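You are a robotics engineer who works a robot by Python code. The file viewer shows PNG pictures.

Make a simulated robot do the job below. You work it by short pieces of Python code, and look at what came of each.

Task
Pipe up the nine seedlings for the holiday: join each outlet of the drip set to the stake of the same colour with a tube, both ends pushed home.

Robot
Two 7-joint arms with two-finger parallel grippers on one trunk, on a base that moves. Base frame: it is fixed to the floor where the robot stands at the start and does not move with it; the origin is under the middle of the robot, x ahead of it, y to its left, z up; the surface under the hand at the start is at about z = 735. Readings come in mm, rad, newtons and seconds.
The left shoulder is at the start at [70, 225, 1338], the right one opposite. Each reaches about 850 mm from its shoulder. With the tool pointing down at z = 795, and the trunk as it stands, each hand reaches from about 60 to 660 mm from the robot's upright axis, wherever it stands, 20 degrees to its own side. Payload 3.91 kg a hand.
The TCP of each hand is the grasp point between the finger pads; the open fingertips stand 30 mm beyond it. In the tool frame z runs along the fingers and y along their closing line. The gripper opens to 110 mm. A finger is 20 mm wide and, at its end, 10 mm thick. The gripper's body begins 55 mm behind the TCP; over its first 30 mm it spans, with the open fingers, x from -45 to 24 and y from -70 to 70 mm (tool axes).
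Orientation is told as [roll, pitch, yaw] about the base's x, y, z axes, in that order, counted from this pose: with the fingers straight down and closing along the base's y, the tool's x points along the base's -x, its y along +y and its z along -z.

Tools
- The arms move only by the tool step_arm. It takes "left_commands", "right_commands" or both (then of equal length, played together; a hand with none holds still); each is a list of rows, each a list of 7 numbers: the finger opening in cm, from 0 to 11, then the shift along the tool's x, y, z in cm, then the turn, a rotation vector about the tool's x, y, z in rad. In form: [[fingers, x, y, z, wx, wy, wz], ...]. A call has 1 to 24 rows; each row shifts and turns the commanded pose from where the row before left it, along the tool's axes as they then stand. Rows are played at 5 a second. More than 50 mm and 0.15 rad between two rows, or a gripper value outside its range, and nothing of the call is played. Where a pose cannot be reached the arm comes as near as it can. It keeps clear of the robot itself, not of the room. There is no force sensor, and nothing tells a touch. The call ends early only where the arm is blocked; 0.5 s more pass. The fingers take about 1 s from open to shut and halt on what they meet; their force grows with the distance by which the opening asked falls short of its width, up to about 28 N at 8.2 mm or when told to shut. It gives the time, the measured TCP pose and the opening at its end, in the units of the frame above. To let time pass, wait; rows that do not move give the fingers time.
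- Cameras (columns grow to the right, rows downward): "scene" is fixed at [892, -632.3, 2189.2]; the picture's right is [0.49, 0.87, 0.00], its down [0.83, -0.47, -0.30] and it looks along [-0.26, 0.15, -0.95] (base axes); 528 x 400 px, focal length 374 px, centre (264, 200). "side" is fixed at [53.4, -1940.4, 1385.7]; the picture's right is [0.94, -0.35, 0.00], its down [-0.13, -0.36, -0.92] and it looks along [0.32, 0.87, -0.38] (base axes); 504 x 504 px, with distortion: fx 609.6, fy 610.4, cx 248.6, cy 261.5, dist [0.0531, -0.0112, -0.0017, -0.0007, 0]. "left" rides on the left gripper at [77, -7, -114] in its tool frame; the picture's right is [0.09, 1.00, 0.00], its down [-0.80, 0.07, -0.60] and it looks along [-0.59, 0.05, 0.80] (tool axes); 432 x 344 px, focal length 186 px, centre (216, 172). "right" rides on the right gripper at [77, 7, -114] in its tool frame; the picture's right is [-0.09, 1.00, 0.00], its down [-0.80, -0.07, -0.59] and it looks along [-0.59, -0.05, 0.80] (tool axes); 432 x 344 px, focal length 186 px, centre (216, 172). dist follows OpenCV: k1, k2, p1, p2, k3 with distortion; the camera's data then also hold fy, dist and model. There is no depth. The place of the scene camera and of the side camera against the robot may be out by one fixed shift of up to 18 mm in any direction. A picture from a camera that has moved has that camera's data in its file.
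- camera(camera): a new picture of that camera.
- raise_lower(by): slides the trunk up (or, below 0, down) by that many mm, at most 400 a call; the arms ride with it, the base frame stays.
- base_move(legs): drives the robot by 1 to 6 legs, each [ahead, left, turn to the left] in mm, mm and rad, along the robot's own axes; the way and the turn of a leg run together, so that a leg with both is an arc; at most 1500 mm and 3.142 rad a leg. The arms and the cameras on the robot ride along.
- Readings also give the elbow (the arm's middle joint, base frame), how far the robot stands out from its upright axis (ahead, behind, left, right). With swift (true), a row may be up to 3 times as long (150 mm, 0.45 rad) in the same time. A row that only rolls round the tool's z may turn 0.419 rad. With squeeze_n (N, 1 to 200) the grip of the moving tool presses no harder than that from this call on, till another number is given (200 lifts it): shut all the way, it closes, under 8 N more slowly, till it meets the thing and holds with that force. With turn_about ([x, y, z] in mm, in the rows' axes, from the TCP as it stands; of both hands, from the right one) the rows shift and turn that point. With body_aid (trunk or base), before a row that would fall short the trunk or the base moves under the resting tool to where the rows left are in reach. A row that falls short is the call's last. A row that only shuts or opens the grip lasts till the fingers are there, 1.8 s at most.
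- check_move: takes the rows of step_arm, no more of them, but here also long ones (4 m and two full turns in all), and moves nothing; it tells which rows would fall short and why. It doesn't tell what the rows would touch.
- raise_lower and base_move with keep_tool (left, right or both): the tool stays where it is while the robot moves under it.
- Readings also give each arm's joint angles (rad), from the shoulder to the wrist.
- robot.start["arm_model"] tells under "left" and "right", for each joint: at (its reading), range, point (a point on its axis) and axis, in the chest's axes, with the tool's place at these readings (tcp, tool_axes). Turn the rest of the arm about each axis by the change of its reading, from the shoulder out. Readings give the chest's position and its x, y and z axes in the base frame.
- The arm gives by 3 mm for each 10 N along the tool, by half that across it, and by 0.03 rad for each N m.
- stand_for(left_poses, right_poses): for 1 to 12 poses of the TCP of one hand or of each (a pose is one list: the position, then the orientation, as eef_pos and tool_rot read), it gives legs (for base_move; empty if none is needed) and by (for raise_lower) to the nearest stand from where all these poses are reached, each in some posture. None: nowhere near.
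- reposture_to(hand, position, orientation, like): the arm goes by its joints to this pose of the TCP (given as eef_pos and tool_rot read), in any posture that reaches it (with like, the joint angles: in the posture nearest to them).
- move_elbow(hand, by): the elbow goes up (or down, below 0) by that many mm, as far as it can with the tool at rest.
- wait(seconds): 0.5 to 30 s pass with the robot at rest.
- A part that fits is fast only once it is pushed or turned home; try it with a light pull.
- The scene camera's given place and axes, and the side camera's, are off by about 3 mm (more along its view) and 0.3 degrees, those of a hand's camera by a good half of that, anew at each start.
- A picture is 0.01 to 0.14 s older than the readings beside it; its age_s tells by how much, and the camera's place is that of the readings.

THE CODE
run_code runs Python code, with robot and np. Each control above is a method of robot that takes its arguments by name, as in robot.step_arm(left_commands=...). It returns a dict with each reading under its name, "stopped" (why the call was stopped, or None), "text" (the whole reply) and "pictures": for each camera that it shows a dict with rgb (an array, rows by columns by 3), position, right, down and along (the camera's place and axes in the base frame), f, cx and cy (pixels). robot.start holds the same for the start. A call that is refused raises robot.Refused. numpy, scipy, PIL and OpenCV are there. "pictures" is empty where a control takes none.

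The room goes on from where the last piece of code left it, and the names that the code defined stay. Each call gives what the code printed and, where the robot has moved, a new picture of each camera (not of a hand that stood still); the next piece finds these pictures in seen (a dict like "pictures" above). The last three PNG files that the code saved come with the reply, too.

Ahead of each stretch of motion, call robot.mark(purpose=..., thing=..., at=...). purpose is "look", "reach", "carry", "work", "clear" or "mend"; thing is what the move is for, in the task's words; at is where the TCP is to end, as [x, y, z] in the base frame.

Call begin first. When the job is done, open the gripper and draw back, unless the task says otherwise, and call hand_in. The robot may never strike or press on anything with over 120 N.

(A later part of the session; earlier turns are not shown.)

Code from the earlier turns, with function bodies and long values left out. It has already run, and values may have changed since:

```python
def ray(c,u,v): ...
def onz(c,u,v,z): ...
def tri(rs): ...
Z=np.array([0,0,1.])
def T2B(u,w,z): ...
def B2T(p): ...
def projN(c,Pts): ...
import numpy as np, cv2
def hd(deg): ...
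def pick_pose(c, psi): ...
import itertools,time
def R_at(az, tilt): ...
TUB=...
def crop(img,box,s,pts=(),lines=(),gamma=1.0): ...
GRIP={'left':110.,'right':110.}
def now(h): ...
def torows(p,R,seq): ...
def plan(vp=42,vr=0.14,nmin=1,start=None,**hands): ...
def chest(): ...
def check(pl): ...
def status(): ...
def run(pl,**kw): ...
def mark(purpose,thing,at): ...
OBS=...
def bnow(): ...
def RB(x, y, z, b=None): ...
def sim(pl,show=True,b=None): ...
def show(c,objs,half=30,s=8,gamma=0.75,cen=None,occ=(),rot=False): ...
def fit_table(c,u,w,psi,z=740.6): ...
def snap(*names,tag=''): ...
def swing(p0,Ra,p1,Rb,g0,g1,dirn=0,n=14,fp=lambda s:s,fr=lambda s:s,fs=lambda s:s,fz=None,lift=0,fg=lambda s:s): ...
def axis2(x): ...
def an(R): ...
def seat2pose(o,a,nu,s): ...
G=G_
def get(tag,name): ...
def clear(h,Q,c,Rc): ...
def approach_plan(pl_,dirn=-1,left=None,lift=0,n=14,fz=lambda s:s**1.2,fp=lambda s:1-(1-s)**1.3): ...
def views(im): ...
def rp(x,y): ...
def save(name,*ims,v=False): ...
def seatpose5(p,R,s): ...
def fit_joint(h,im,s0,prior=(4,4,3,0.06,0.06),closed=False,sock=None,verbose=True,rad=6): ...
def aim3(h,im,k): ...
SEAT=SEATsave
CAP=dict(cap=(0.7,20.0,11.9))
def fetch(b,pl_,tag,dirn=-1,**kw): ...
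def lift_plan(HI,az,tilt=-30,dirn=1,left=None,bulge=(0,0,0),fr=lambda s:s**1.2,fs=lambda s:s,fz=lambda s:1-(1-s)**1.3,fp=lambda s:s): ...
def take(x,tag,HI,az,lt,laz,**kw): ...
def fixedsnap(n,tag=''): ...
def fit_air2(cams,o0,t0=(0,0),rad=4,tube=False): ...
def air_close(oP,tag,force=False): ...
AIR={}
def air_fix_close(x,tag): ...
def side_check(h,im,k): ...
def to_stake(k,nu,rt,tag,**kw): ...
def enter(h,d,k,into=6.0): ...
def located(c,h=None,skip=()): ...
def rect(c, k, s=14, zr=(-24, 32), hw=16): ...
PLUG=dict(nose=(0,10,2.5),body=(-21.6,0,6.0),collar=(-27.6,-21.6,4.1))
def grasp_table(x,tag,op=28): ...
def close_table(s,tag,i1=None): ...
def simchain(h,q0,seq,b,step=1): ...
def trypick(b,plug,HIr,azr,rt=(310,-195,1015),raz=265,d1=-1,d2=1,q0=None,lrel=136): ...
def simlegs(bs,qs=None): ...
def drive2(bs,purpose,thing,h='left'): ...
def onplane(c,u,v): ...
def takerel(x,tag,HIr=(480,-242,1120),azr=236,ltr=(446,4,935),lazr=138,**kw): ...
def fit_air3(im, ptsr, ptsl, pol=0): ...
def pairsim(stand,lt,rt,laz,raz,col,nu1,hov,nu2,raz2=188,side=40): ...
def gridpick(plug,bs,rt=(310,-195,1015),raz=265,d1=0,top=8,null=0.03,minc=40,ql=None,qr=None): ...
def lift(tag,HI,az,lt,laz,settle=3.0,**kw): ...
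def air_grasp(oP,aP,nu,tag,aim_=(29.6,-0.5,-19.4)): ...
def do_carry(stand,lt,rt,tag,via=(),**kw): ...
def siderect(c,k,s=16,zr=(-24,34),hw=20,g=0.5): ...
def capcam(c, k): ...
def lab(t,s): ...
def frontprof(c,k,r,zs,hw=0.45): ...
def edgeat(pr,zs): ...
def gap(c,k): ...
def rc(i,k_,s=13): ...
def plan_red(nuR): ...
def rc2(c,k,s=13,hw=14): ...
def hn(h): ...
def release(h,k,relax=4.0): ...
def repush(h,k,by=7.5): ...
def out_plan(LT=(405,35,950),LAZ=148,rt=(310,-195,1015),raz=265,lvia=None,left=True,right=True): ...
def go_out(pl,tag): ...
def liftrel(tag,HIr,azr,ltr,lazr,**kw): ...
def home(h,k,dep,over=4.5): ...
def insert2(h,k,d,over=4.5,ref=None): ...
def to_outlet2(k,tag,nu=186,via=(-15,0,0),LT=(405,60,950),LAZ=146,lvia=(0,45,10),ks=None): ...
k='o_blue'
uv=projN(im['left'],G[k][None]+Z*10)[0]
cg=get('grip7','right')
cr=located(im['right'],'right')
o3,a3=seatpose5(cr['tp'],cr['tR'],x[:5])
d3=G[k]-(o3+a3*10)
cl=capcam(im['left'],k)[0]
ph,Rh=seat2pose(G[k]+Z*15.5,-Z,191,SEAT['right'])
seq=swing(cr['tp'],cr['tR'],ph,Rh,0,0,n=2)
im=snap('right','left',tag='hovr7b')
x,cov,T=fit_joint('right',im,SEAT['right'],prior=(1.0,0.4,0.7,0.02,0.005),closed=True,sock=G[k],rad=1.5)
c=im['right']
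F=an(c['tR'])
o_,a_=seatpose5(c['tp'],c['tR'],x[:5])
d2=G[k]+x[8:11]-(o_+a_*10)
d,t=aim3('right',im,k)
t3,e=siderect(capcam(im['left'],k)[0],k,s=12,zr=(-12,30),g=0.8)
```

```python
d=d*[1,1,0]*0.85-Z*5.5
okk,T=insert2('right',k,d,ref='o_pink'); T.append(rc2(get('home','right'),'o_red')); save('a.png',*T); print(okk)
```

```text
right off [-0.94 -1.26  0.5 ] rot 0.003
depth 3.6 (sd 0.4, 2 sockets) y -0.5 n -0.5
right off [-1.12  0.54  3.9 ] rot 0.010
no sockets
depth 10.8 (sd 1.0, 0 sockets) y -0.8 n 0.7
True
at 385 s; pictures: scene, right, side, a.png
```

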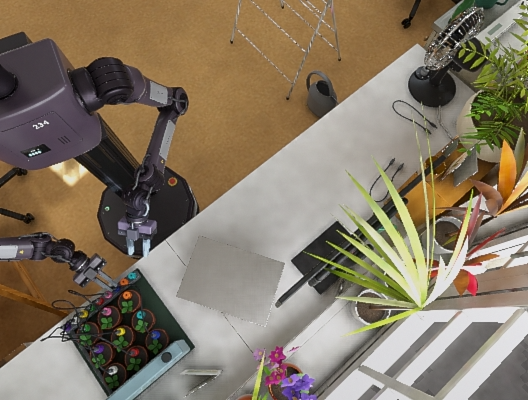

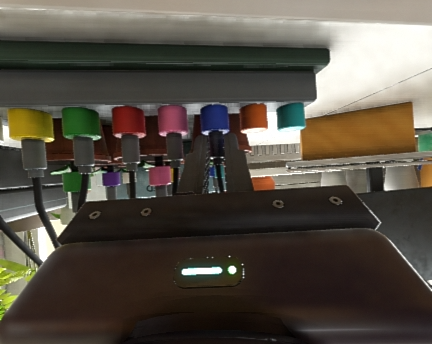

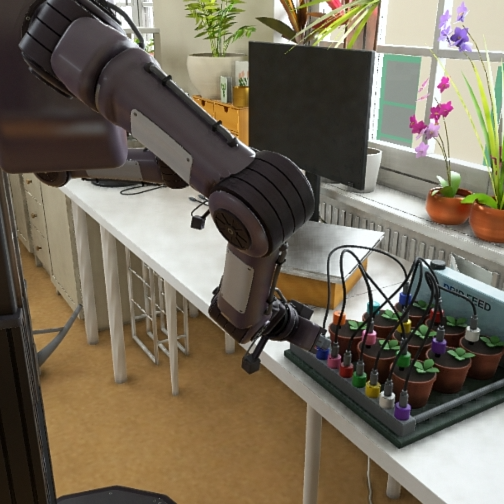

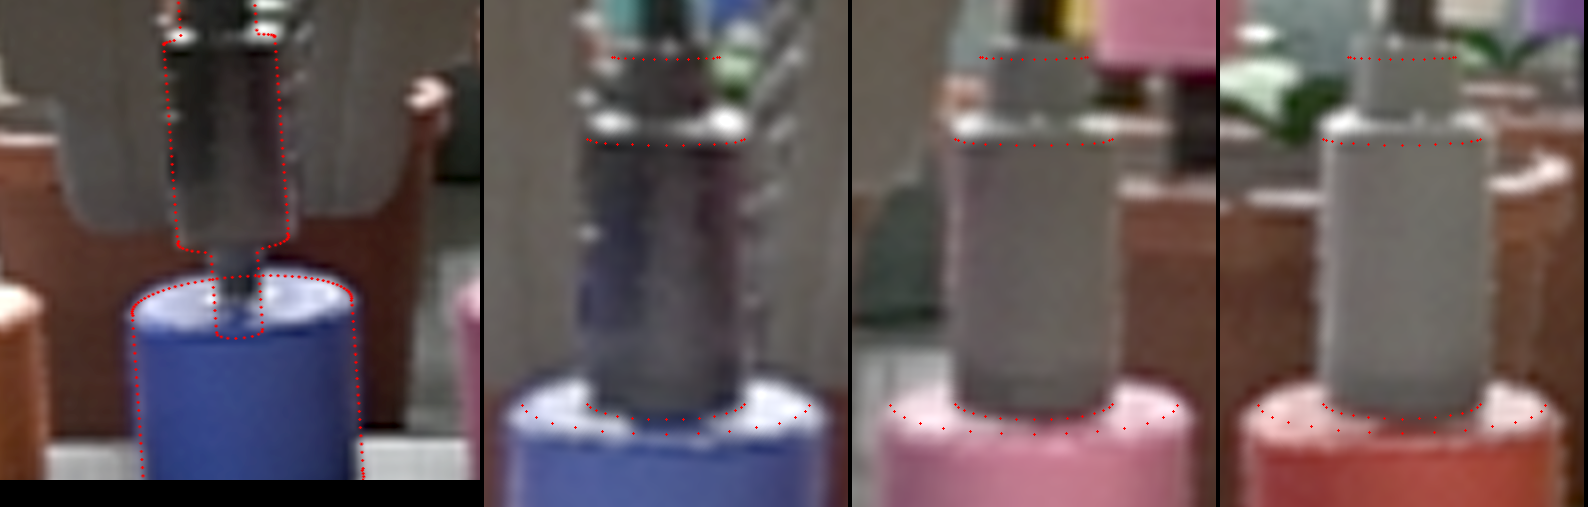

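```python
c7=release('right',k); save('a.png',*[rc2(c7,q) for q in ('o_blue','o_pink','o_red','o_green','o_yellow')])
OBS['tubes']=((315,600),(-1370,-1080),(735,1025))
bs=list(itertools.product((-30,0),np.arange(-380,-139,40),(45,53,60,68),(1340,)))
for psi in (101,90): 
    print(psi); gridpick((624.2,28.3,psi),bs,d1=-1,top=6,minc=0)
```

```text
right off [ 2.78  0.49 -4.4 ] rot 0.015
right width 21.5 None
101
  [   0. -140.   45. 1340.] marg 0.26 end 0.61 [ 0.82  0.71 -1.76  0.64 -0.09  0.72 -2.21] {'chest': 11, 'pot': 61, 'monitor': 37, 'leaves': 76} {'rack': 55}
  [   0. -260.   60. 1340.] marg 0.26 end 0.60 [ 0.72  0.79 -1.6   0.63 -0.05  0.64 -2.11] {'chest': 11, 'pot': 63, 'monitor': 37, 'leaves': 49} {}
  [   0. -220.   53. 1340.] marg 0.26 end 0.57 [ 0.78  0.71 -1.68  0.61 -0.07  0.67 -2.15] {'chest': 11, 'pot': 64, 'monitor': 37, 'leaves': 61} {}
  [ -30. -140.   53. 1340.] marg 0.26 end 0.52 [ 0.71  0.81 -1.67  0.56 -0.01  0.81 -2.16] {'chest': 11, 'pot': 56, 'monitor': 37, 'leaves': 80} {'rack': 60}
  [   0. -180.   45. 1340.] marg 0.26 end 0.48 [ 0.85  0.59 -1.78  0.52 -0.09  0.73 -2.17] {'chest': 11, 'pot': 67, 'monitor': 37, 'leaves': 75} {}
  [ -30. -220.   60. 1340.] marg 0.26 end 0.46 [ 0.69  0.79 -1.6   0.49 -0.01  0.77 -2.1 ] {'chest': 11, 'pot': 61, 'monitor': 37, 'leaves': 70} {}
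90
  [   0. -180.   45. 1340.] marg 0.26 end 0.73 [ 0.78  0.71 -1.63  0.77 -0.1   0.47 -2.13] {'chest': 27, 'pot': 75, 'monitor': 61, 'leaves': 82} {}
  [   0. -300.   60. 1340.] marg 0.26 end 0.68 [ 0.71  0.76 -1.51  0.72 -0.05  0.41 -2.01] {'chest': 27, 'pot': 76, 'monitor': 61, 'leaves': 48} {}
  [   0. -260.   53. 1340.] marg 0.26 end 0.67 [ 0.76  0.7  -1.57  0.71 -0.08  0.43 -2.06] {'chest': 27, 'pot': 77, 'monitor': 60, 'leaves': 65} {}
  [ -30. -140.   45. 1340.] marg 0.26 end 0.61 [ 0.78  0.72 -1.65  0.65 -0.08  0.6  -2.13] {'chest': 27, 'pot': 72, 'monitor': 62} {'rack': 51}
  [   0. -220.   45. 1340.] marg 0.26 end 0.61 [ 0.82  0.59 -1.65  0.64 -0.12  0.48 -2.1 ] {'chest': 27, 'pot': 80, 'monitor': 61, 'leaves': 81} {}
  [ -30. -260.   60. 1340.] marg 0.26 end 0.61 [ 0.68  0.8  -1.5   0.64 -0.04  0.51 -2.02] {'chest': 27, 'pot': 73, 'monitor': 62, 'leaves': 75} {}
at 387 s; pictures: scene, right, side, a.png
```

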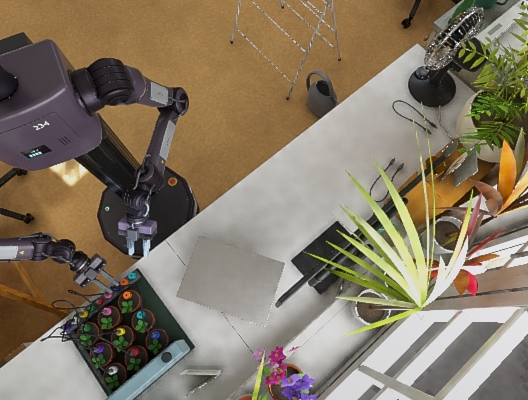

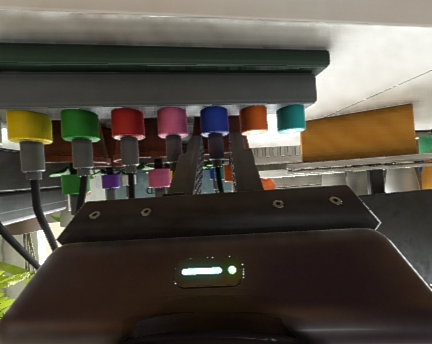

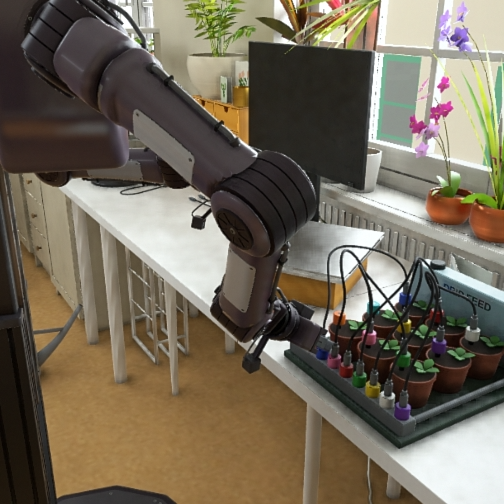

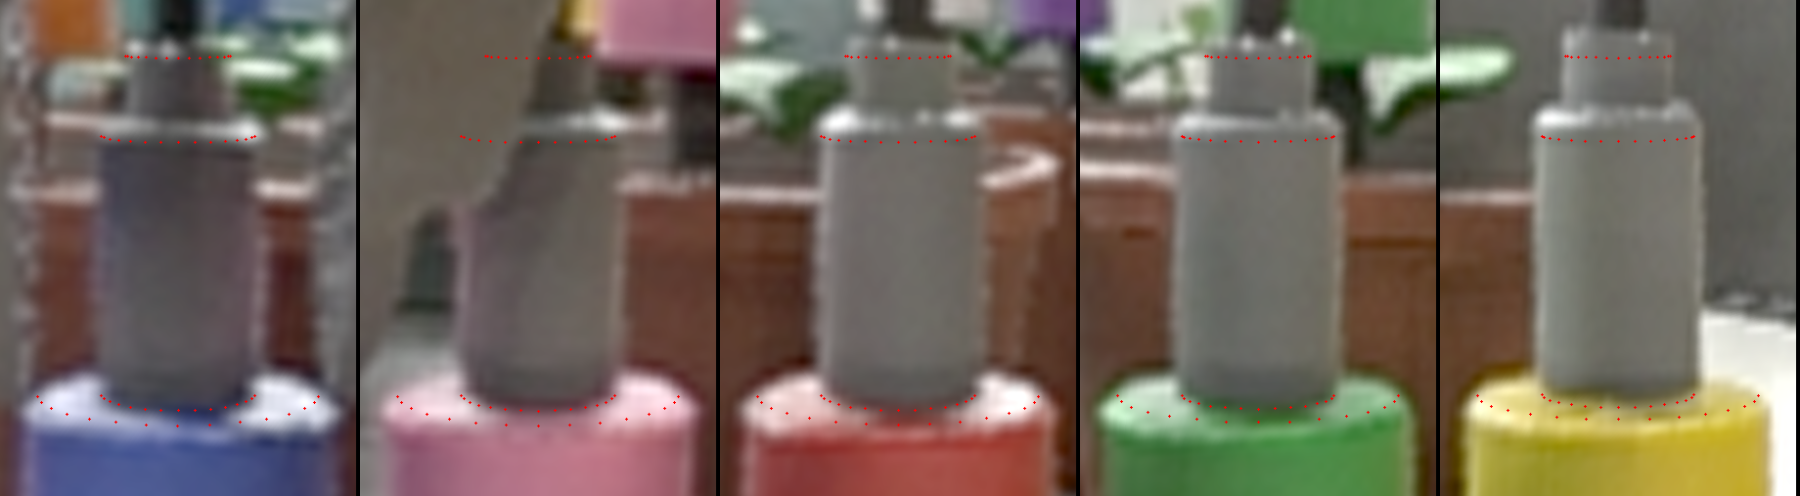

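```python
pl,q,g_=out_plan(left=False)
B8=np.array([-10,-235,52,bnow()[3]])
simlegs([(-90,-600,12),B8],q)
im=go_out(pl,'7')
```

```text
right 11 rows; err 0.0 margin 0.13 camgap 149 q [ 1.08  1.59 -1.56  2.3  -0.73  0.22  0.72] near {'set': 11, 'tubes': 5}
arm gap 135
every row is in reach
legs [[-10.92, 312.96, 0.48], [266.65, 272.65, 0.7]] u -90 -5 {'left': {'laptop': 96}, 'right': {'tubes': 48}}
right off [-1.93 -0.45 -1.6 ] rot 0.008
at 389 s; pictures: scene, right, side, a.png, b.png
```

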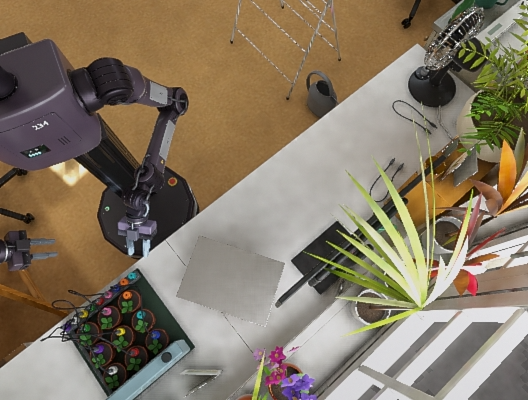

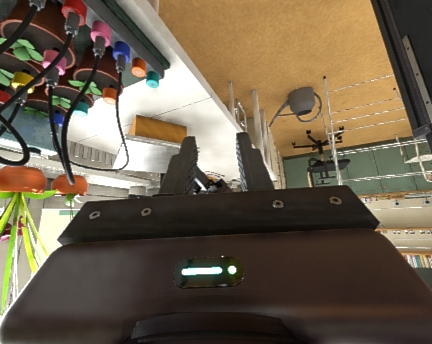

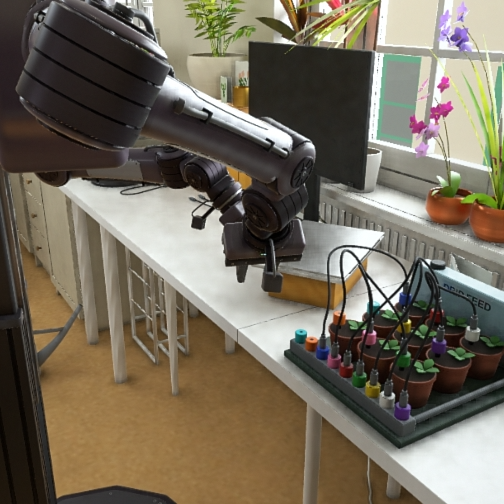

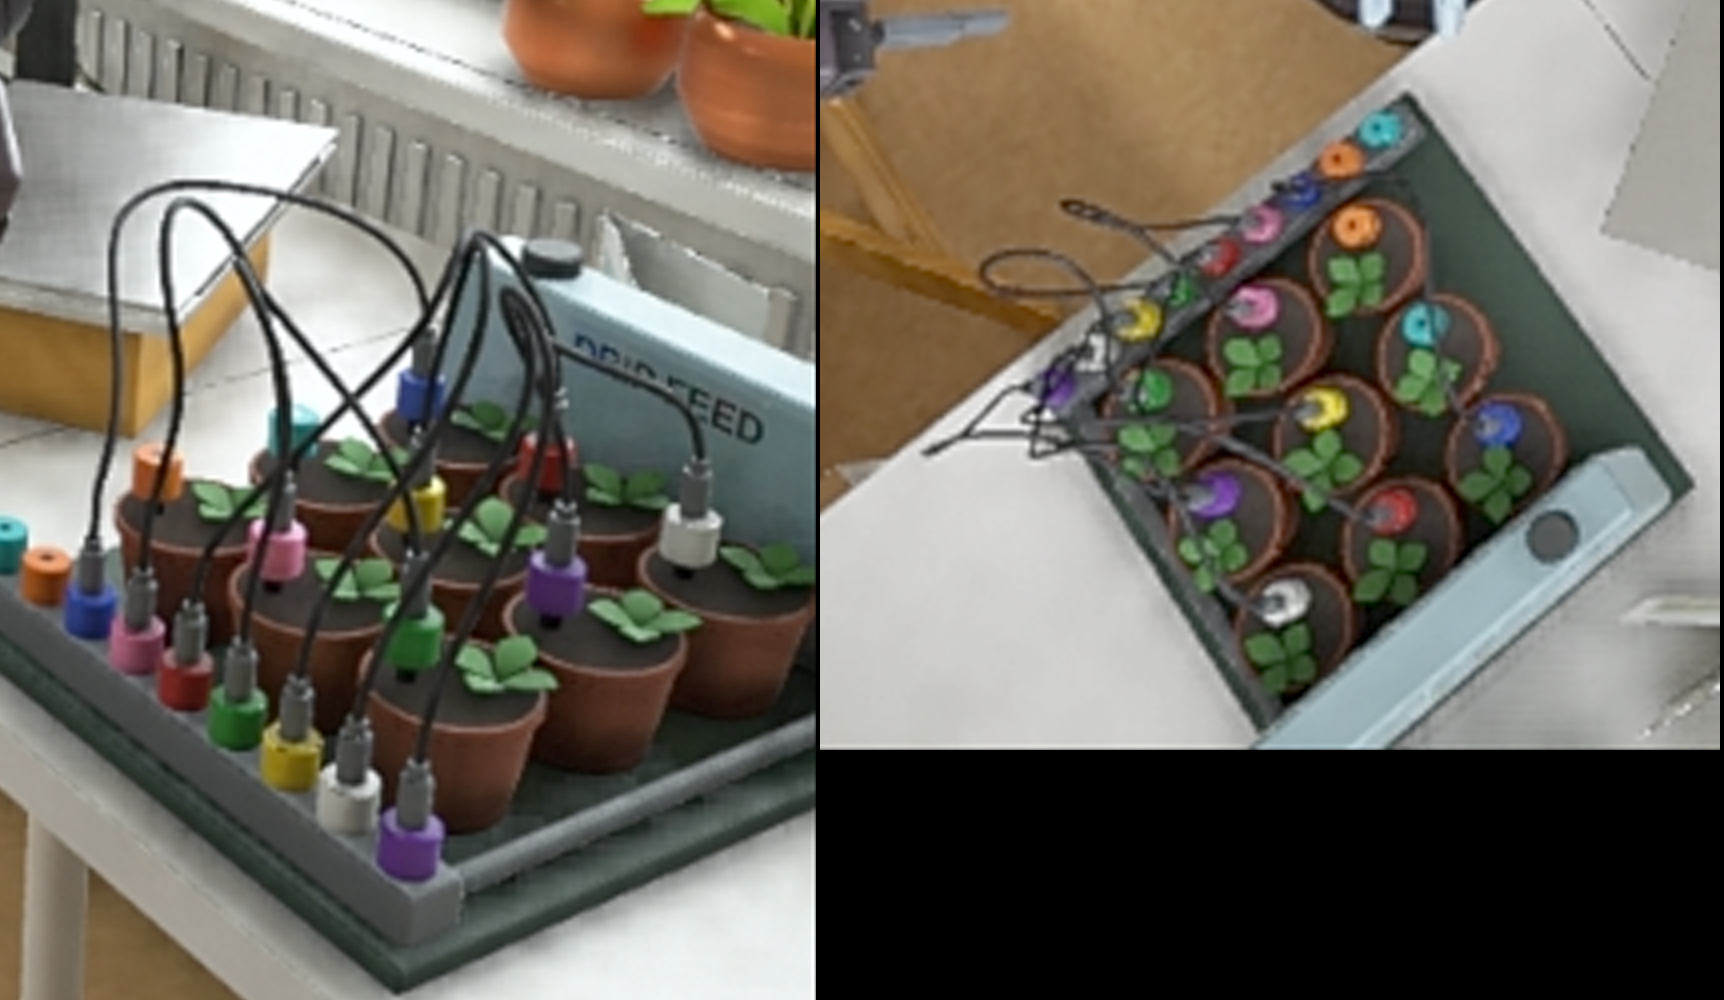

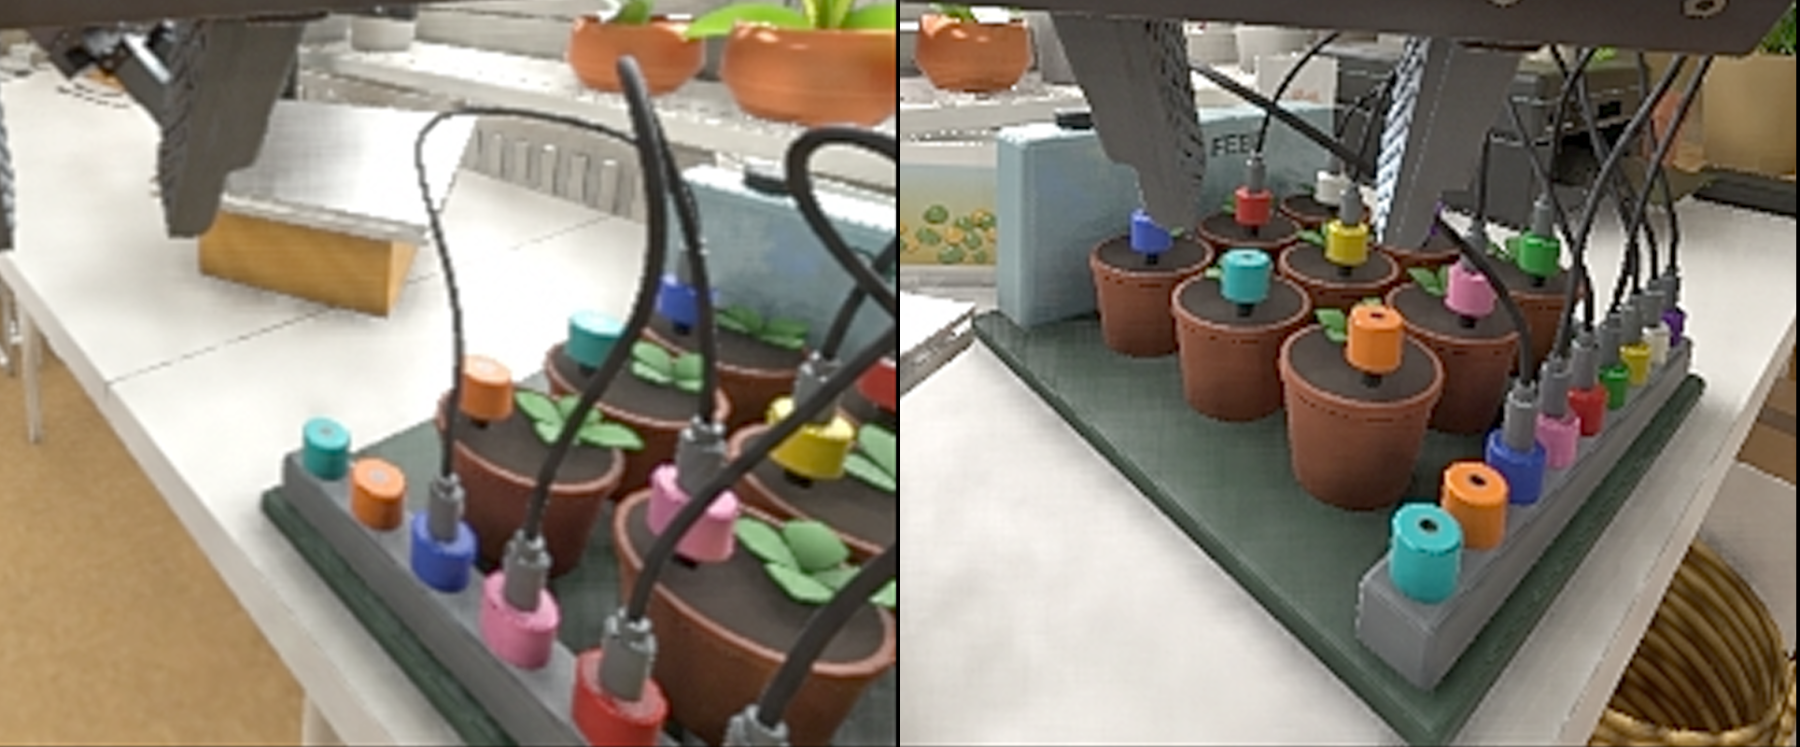

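```python
from scipy.interpolate import splprep,splev
def curve(pts,n=120):
    tck,u=splprep(np.array(pts,float).T,s=0,k=3); return np.array(splev(np.linspace(0,1,n),tck)).T
sdp=curve([(300+x/4,200+y/4) for x,y in ((93,535),(104,450),(111,330),(118,230),(150,192),(220,184),(330,207),(400,250),(428,310))])
rp_=curve([(240-x/(4*0.934),200-y/(4*0.934)) for x,y in ((447,475),(458,380),(450,280),(425,190),(422,140),(470,111),(560,118),(630,140),(668,180),(682,240))],n=16)
for q in rp_:
    r1=ray(im['right'],*q); cand=[tri([r1,ray(im['side'],*s_)]) for s_ in sdp]; j=np.argmin([c_[1][0]+(0 if 320<B2T(c_[0])[0]<580 and -1160<B2T(c_[0])[1]<-980 else 99) for c_ in cand]); P_=cand[j][0]
    uv=projN(im['scene'],P_[None])[0]; print(B2T(P_).round(),round(cand[j][1][0],1),j,'scene crop',((uv-[20,250])*5+[820,0]).round())
```

```text
[  321. -1141.   836.] 0.9 0 scene crop [1252.  181.]
[  321. -1143.   857.] 0.7 7 scene crop [1239.  181.]
[  325. -1141.   875.] 0.2 14 scene crop [1233.  180.]
[  330. -1135.   891.] 0.5 21 scene crop [1235.  179.]
[  340. -1124.   902.] 0.0 27 scene crop [1250.  178.]
[  351. -1110.   912.] 0.5 33 scene crop [1271.  176.]
[  362. -1093.   923.] 0.3 40 scene crop [1295.  170.]
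[  377. -1073.   937.] 0.6 48 scene crop [1325.  166.]
[  380. -1078.   957.] 0.0 55 scene crop [1311.  172.]
[  332. -1135.   984.] 0.3 54 scene crop [1177.  169.]
[  487. -1049.   942.] 0.0 80 scene crop [1449.  275.]
[  512. -1059.   935.] 0.3 89 scene crop [1461.  317.]
[  521. -1077.   931.] 0.2 96 scene crop [1449.  348.]
[  547. -1084.   914.] 0.1 105 scene crop [1470.  387.]
[  566. -1090.   889.] 0.3 114 scene crop [1491.  416.]
[  571. -1093.   867.] 5.6 119 scene crop [1500.  424.]
at 389 s; pictures: none, as the robot has not moved
```

```python
OBS['tubes']=((315,600),(-1370,-1140),(735,1025)); OBS['bluearch']=((335,570),(-1140,-1035),(880,955))
drive2([(-90,-600,12),B8],'reach','tube','right')
pl,pre=approach_plan((624.2,28.3,92),dirn=-1,fz=lambda s:s**1.5,fp=lambda s:s); o_=sim(pl); r=check(pl)
L=np.array(o_['right']); cl_=clear('right',L,*chest()); print({k_:cl_[k_].round().astype(int).tolist() for k_ in ('chest','monitor','pot')})
print([B2T(a[0]).round().tolist() for a in pl['right'][1]][::2])
```

```text
legs [[-10.09, 314.37, 0.48], [266.65, 272.65, 0.7]] u -90 -5 {'left': {'bluearch': 88, 'laptop': 97}, 'right': {'tubes': 70}}
None
left [190.36 120.89 950.6 ] az,tilt [-161.75  -44.75] w 41.4 q [-0.28  0.48 -0.45  2.16 -0.32 -0.85  0.44] elb [-285.8    -7.67 1077.4 ]
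right [ 330.02 -113.54 1013.2 ] az,tilt [-42.57 -39.88] w 32.5 q [ 1.3   1.61 -1.8   2.32 -0.73  0.2   0.71] elb [ 454.6  -496.61 1332.7 ]
base [ -11.59 -236.66] 52.5 chest [ -10.09 -234.09 1339.1 ] t 393.9
right 19 rows; err 0.0 margin 0.23 camgap 151 q [ 0.8   0.84 -1.58  0.86 -0.13  0.45 -2.09] near {'table': 72, 'chest': 24, 'monitor': 62, 'leaves': 82}
arm gap 200
every row is in reach
{'chest': [270, 246, 224, 202, 183, 166, 151, 138, 126, 116, 107, 100, 95, 90, 79, 61, 44, 31, 25], 'monitor': [229, 227, 223, 208, 190, 174, 159, 146, 134, 124, 116, 110, 106, 104, 90, 76, 68, 65, 62], 'pot': [273, 261, 250, 228, 207, 187, 168, 151, 137, 124, 113, 106, 101, 100, 102, 108, 117, 127, 133]}
[[339.0, -110.0, 1011.0], [372.0, -97.0, 1001.0], [406.0, -84.0, 985.0], [439.0, -72.0, 964.0], [472.0, -59.0, 940.0], [505.0, -46.0, 913.0], [539.0, -33.0, 883.0], [572.0, -21.0, 851.0], [605.0, -8.0, 816.0], [625.0, -0.0, 794.0]]
at 394 s; pictures: scene, right, left, side
```

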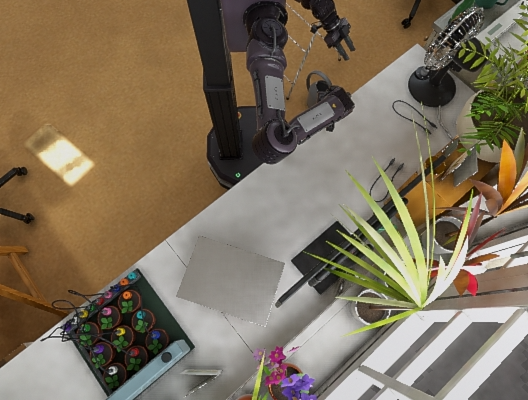

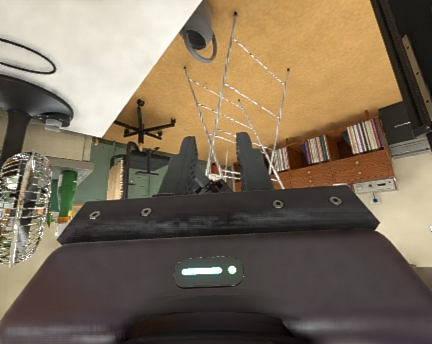

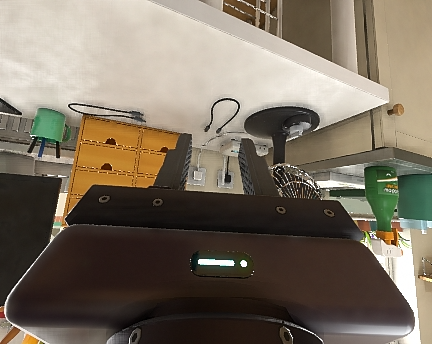

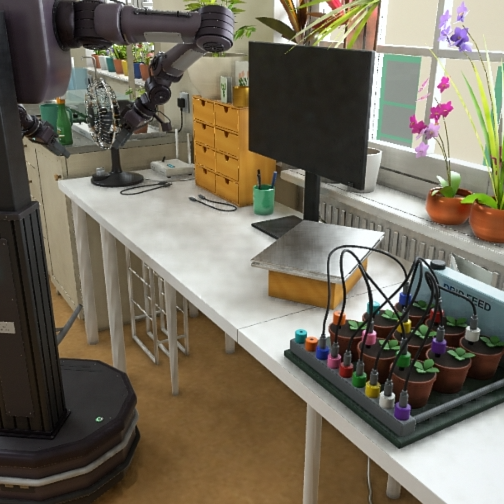

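```python
mark('reach','tube',pre); run(pl)
im=snap('right','left',tag='pre8'); x,i1=fit_table(im['right'],*TUB['T6'][1],z=741.8); save('a.png',i1); status()
```

```text
right off [ 0.79 -1.04  0.4 ] rot 0.001
plug [624.04  29.63 101.21] sd [0.1  0.15 0.47] (91, 0.24569942183024782) {np.str_('body'): -0.14, np.str_('nose'): -0.15, np.str_('collar'): -0.01}
left [190.58 120.44 950.6 ] az,tilt [-161.75  -44.75] w 41.4 q [-0.29  0.48 -0.45  2.16 -0.32 -0.85  0.44] elb [-286.39   -8.68 1075.5 ]
right [625.98  -1.27 794.9 ] az,tilt [92.04 44.98] w 31.7 q [ 0.97  0.83 -2.01  0.89  0.17  0.43 -1.78] elb [ 480.86 -308.03 1213.7 ]
base [ -11.59 -236.66] 52.5 chest [  -6.63 -233.51 1340.1 ] t 398.3
at 398 s; pictures: scene, right, side, a.png
```

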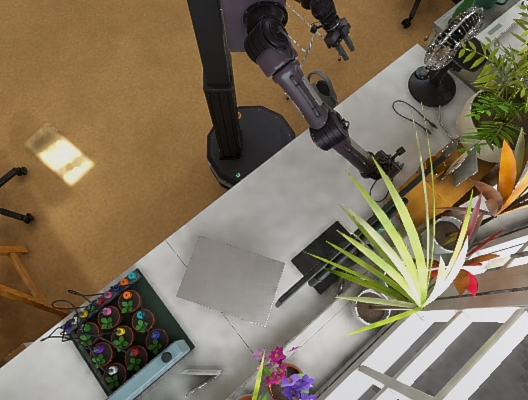

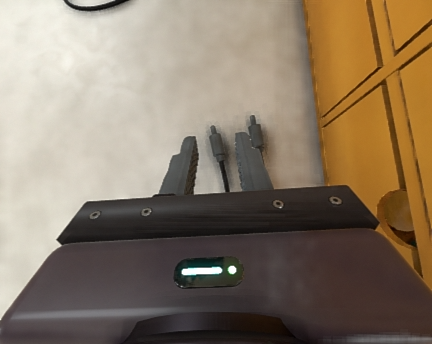

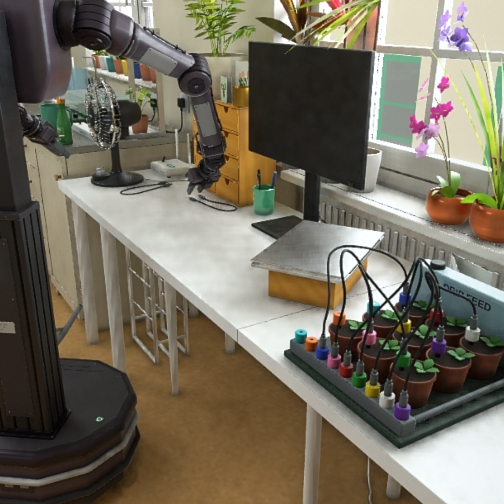

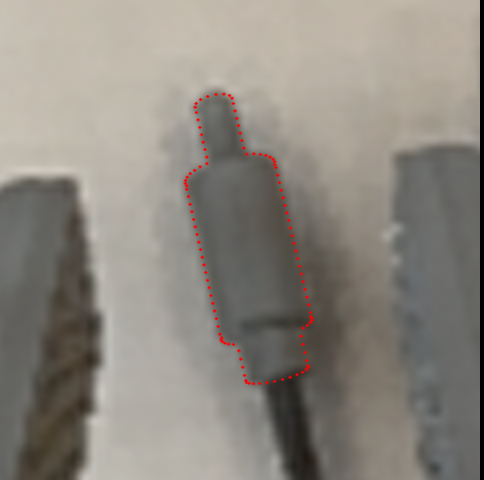

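```python
def grasp_table2(x,tag,dpsi=0,op=28):
    pk,Rk=pick_pose(T2B(x[0],x[1],741.7),x[2]+dpsi); pl=plan(right=[(pk+Z*10,Rk,op),(pk,Rk,op)],vp=14)
    mark('reach','tube',pk); run(pl)
    c=snap('right',tag='down'+tag)['right']; x,i1=fit_table(c,*x,z=741.8); p,R=now('right'); a=hd(x[2])
    s=(T2B(x[0],x[1],741.8)+a*10.15-p)@an(R); print('seat',s,'tcp z',p[2]); AIR['s']=s
    if not(31.3<s[0]<35 and abs(s[1])<4.5 and abs(s[2]+23)<2.6): print('NOT CLOSING'); return False,i1
    return close_table(s,tag,i1)
good_,t=grasp_table2(x,'8',dpsi=-7); save('a.png',t); print(good_)
h_=bnow()[2]
pl=lift_plan(RB(520,-225,1120),222+h_,dirn=1,left=(RB(425,-35,935),R_at(150+h_,-45)),fp=lambda s:1-(1-s)**1.6); o_=sim(pl); r=check(pl)
cl_=clear('right',np.array(o_['right']),*chest()); print({k_:cl_[k_].round().astype(int).tolist() for k_ in ('chest','monitor','pot','leaves')})
```

```text
right off [0.37 0.83 1.3 ] rot 0.007
plug [625.04  30.06 101.08] sd [0.09 0.14 0.42] (100, 0.23275559709257054) {np.str_('body'): 0.03, np.str_('nose'): -0.11, np.str_('collar'): 0.21}
seat [ 32.19  -0.82 -24.19] tcp z 766.0
right width 11.8 None
right seat a,y,n [ 31.72  -0.33 -23.39] lean 0.1 sd [0.2  0.12 0.3 ] (36, 0.16666762855133727)
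True
right 24 rows; err 0.0 margin 0.40 camgap 155 q [ 1.61  1.19 -1.58  1.95 -1.07  0.    1.61] near {'table': 65, 'chest': 23, 'pot': 42, 'monitor': 58, 'leaves': 49}
left 24 rows; err 0.0 margin 0.37 camgap 123 q [ 0.37  0.54 -1.23  1.94  0.09 -0.97  0.78] near {'rack': 54}
arm gap 199
every row is in reach
{'chest': [23, 39, 54, 68, 82, 83, 83, 84, 85, 88, 93, 100, 107, 116, 126, 138, 150, 163, 177, 191, 199, 199, 200, 200], 'monitor': [58, 65, 70, 81, 94, 107, 116, 114, 113, 112, 112, 114, 116, 121, 127, 135, 144, 154, 166, 178, 179, 179, 180, 181], 'pot': [136, 106, 86, 70, 57, 48, 43, 42, 44, 49, 55, 63, 72, 82, 92, 104, 116, 120, 118, 117, 115, 113, 113, 112], 'leaves': [112, 84, 73, 69, 68, 67, 68, 68, 68, 66, 62, 58, 53, 50, 49, 51, 54, 58, 58, 57, 56, 55, 55, 54]}
at 401 s; pictures: scene, right, side, a.png
```

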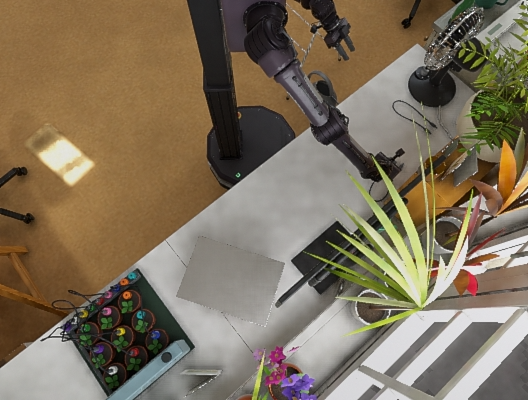

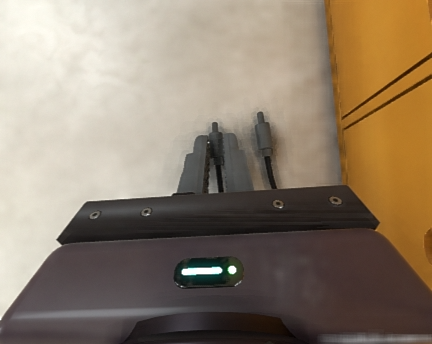

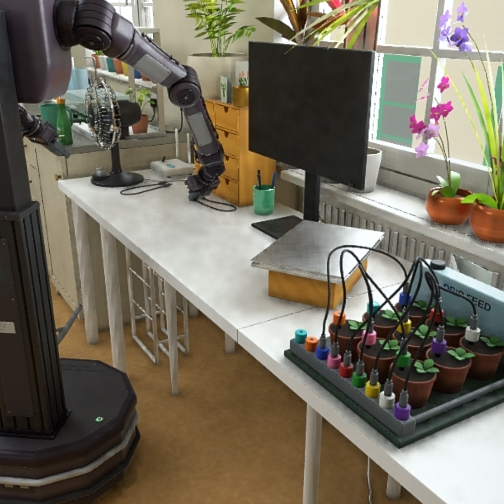

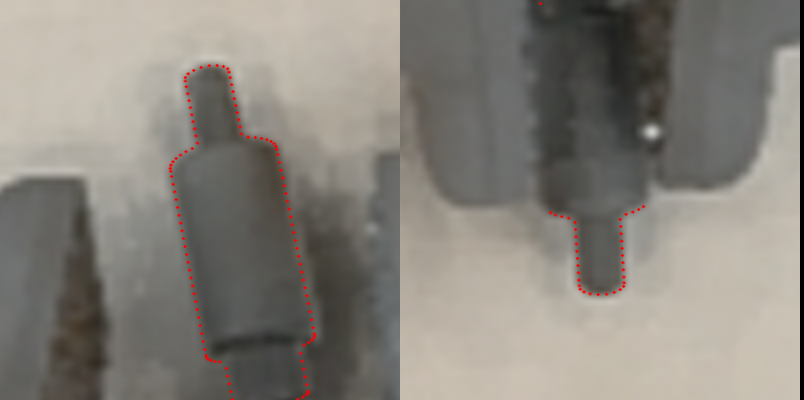

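```python
im=liftrel('8',(510,-215,1120),222,(420,-25,935),150,dirn=1,fp=lambda s:1-(1-s)**1.6,bulge=(-40,0,0))
```

```text
right 24 rows; err 0.0 margin 0.39 camgap 154 q [ 1.58  1.19 -1.54  1.99 -1.08 -0.02  1.64] near {'table': 65, 'chest': 24, 'pot': 79, 'monitor': 59, 'leaves': 54}
left 24 rows; err 0.0 margin 0.37 camgap 123 q [ 0.34  0.58 -1.22  1.97  0.1  -0.96  0.77] near {'rack': 54}
arm gap 180
every row is in reach
right off [-0.72  0.67  0.5 ] rot 0.006
left off [0.1  1.02 0.3 ] rot 0.004
left [266.29  81.16 935.3 ] az,tilt [-157.75  -45.03] w 41.4 q [-0.09  0.33 -0.82  1.98  0.2  -0.92  0.19] elb [-221.13   -2.28 1053.4 ]
right [ 470.     35.11 1119.8 ] az,tilt [-85.35 -29.91] w 11.8 q [ 1.51  1.2  -1.46  2.01 -1.11 -0.04  1.63] elb [ 505.07 -379.76 1337.3 ]
base [ -11.59 -236.66] 52.5 chest [  -6.01 -234.03 1340.5 ] t 409.7
at 410 s; pictures: scene, right, left, side, b.png
```

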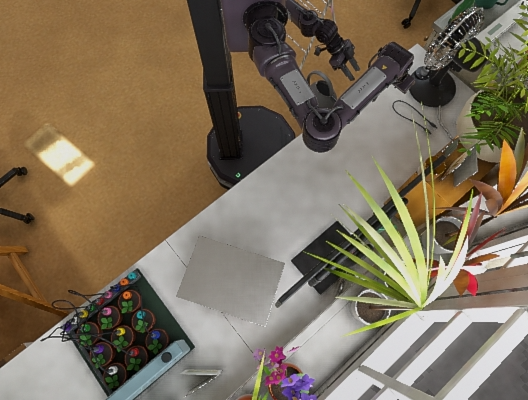

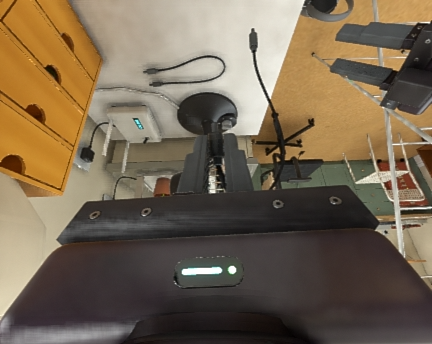

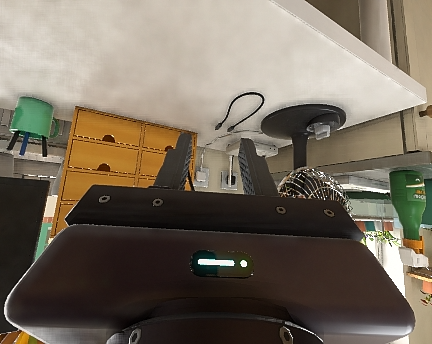

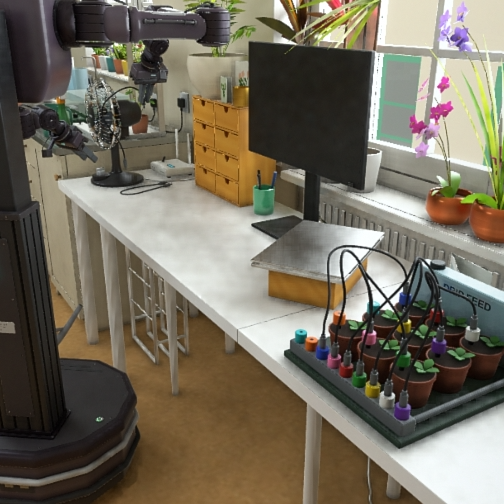

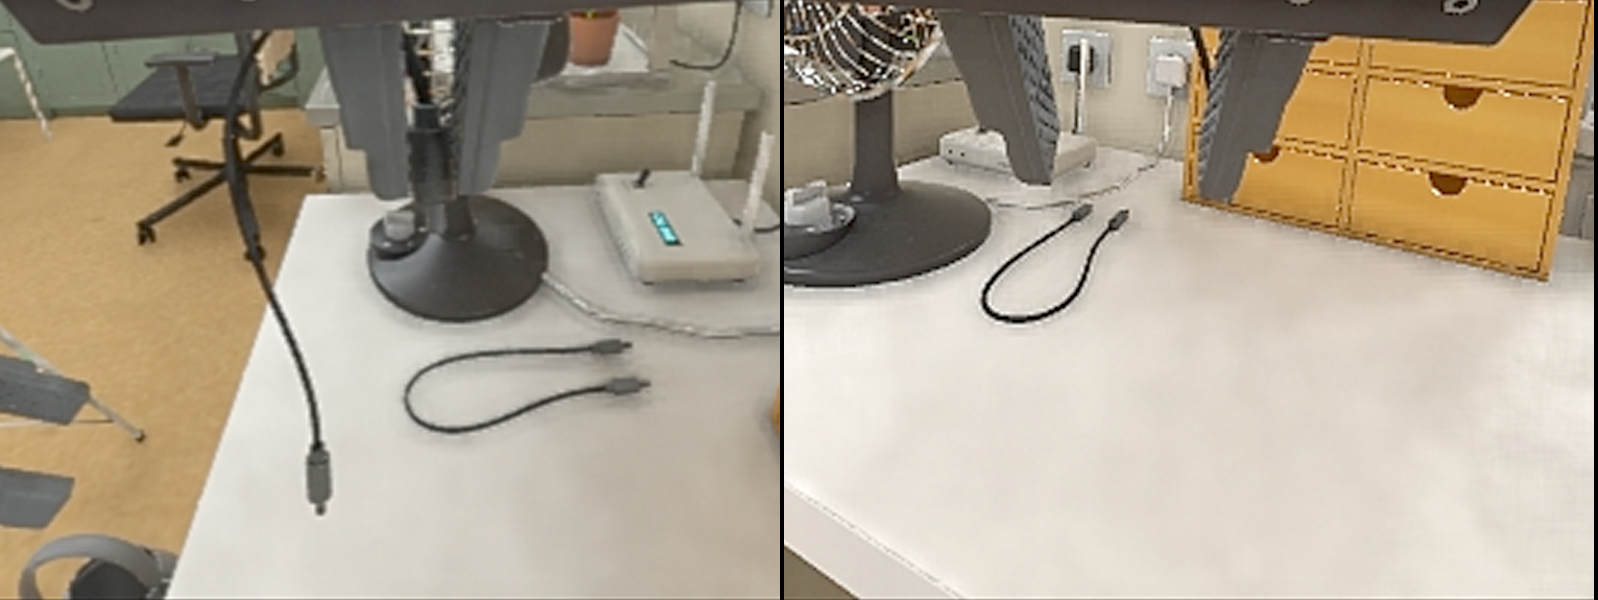

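```python
for z_ in (860,875,890):
    P_=onz(im['right'],*rp(319,502),z_); print(B2T(P_).round(),projN(im['left'],P_[None])[0].round(1))
o0=onz(im['right'],*rp(319,502),876); nu=203
pg,Rg=seat2pose(o0,axis2(np.tan(np.radians([0,-10]))),nu,[32,0,-19]); n_=an(Rg)[:,2]; pw=pg+n_*70+Z*8
pl=plan(left=swing(*now('left'),pw,Rg,GRIP['left'],42,n=6),vp=36); sim(pl); r=check(pl)
mark('reach','tube',pw); run(pl); im=snap('right','left',tag='hi8c'); views(im)
```

```text
[399.  94. 860.] [188.3 129.2]
[403.  86. 875.] [181.2 138.3]
[406.  77. 890.] [173.9 147.6]
left 2 rows; err 0.0 margin 0.55 camgap 115 q [ 0.    0.15 -0.77  1.79 -0.04 -0.96  0.4 ] near {}
arm gap 163
every row is in reach
left off [-1.26  1.32  1.93] rot 0.006
at 416 s; pictures: scene, left, side, b.png
```

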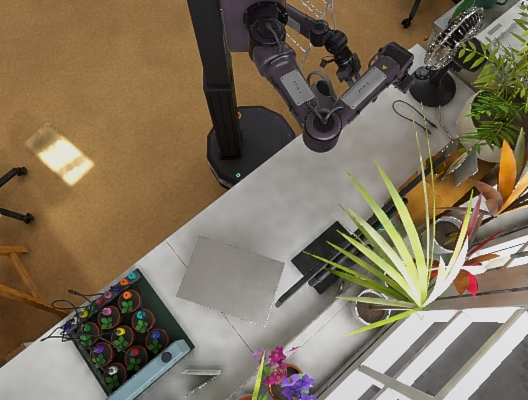

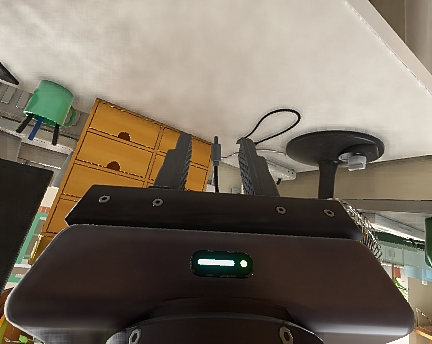

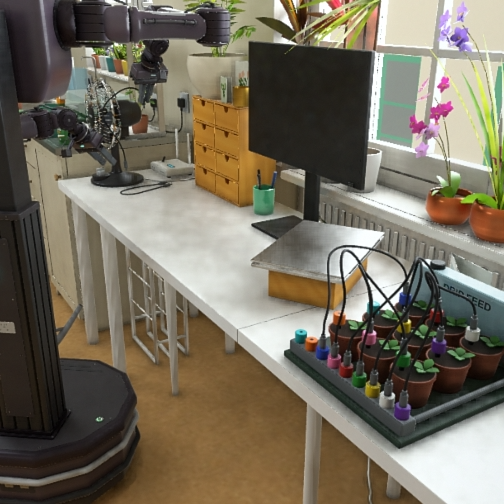

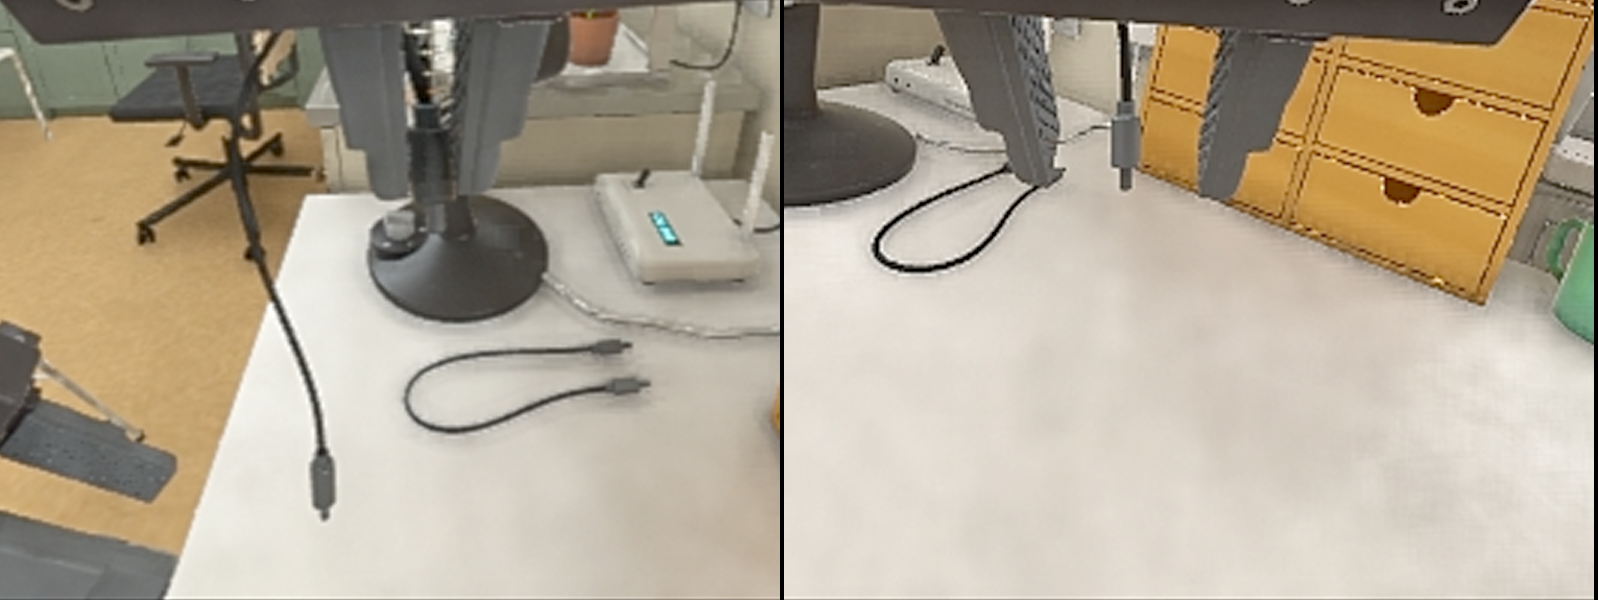

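```python
ima=im; im=snap('right','left',tag='hi8d')
_=fit_air3(ima,[(324,519),(322,456)],[(1126,190),(1125,102)],pol=1)
oP,aP,ims=fit_air3(im,[(324,519),(322,456)],[(1126,190),(1125,102)],pol=1); save('a.png',*ims)
```

```text
manual [403.83  88.28 872.59] [ -2.43 -15.25] [ 0.2  0.8  0.2  1.1 -0.6 -0.2 -0.8 -1.2]
shoulder [404.31  89.35 872.37] lean [ -1.33 -14.19] (135, 0.33577329526041944)
manual [403.83  88.28 872.59] [ -2.43 -15.25] [ 0.2  0.8  0.2  1.1 -0.6 -0.2 -0.8 -1.2]
shoulder [404.4   88.94 871.05] lean [ -2.28 -14.58] (135, 0.32912621412513726)
at 419 s; pictures: a.png
```

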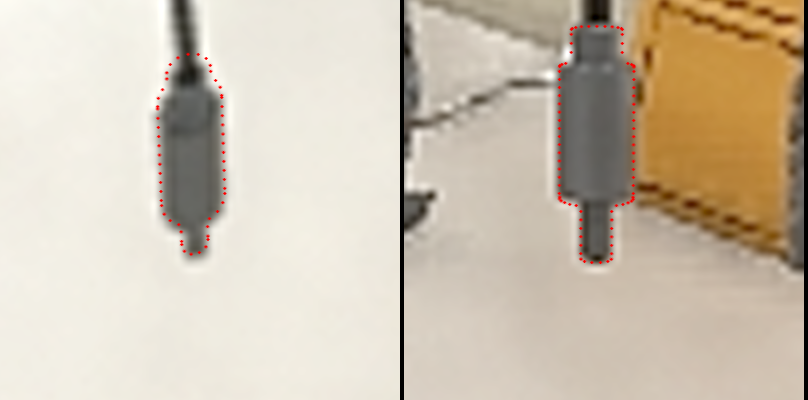

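```python
oP=T2B(404.3,89.1,871.7)
good8=air_grasp(oP,axis2(np.tan(np.radians([-1.8,-13.5]))),203,'8',aim_=(32.6,-0.3,-19.0)); print(good8)
```

```text
left 4 rows; err 0.0 margin 0.38 camgap 114 q [ 0.2  -0.03 -0.67  1.47 -0.24 -0.93  0.51] near {}
arm gap 119
every row is in reach
left off [ 0.52  0.04 -2.94] rot 0.007
left seat [ 31.58  -1.36 -17.34] lean n,y [ 0.82 -0.12] sd [0.17 0.08 0.51] shift [ 1.33 -2.    2.52] {'p1': (124, 0.26), 'f2': (58, 0.39), 'p2': (10, 0.23)}
if the arm settles [ 34.41  -0.91 -18.2 ]
left width 11.5 None
left seat [ 31.66  -0.03 -17.82] lean n,y [0.74 0.05] sd [0.43 0.11 0.95] shift [ 1.2  -0.31  1.12] {'p1': (46, 0.22), 'f2': (31, 0.29)}
[ 31.66  -0.03 -17.88   0.01]
True
at 425 s; pictures: scene, left, side, a.png
```

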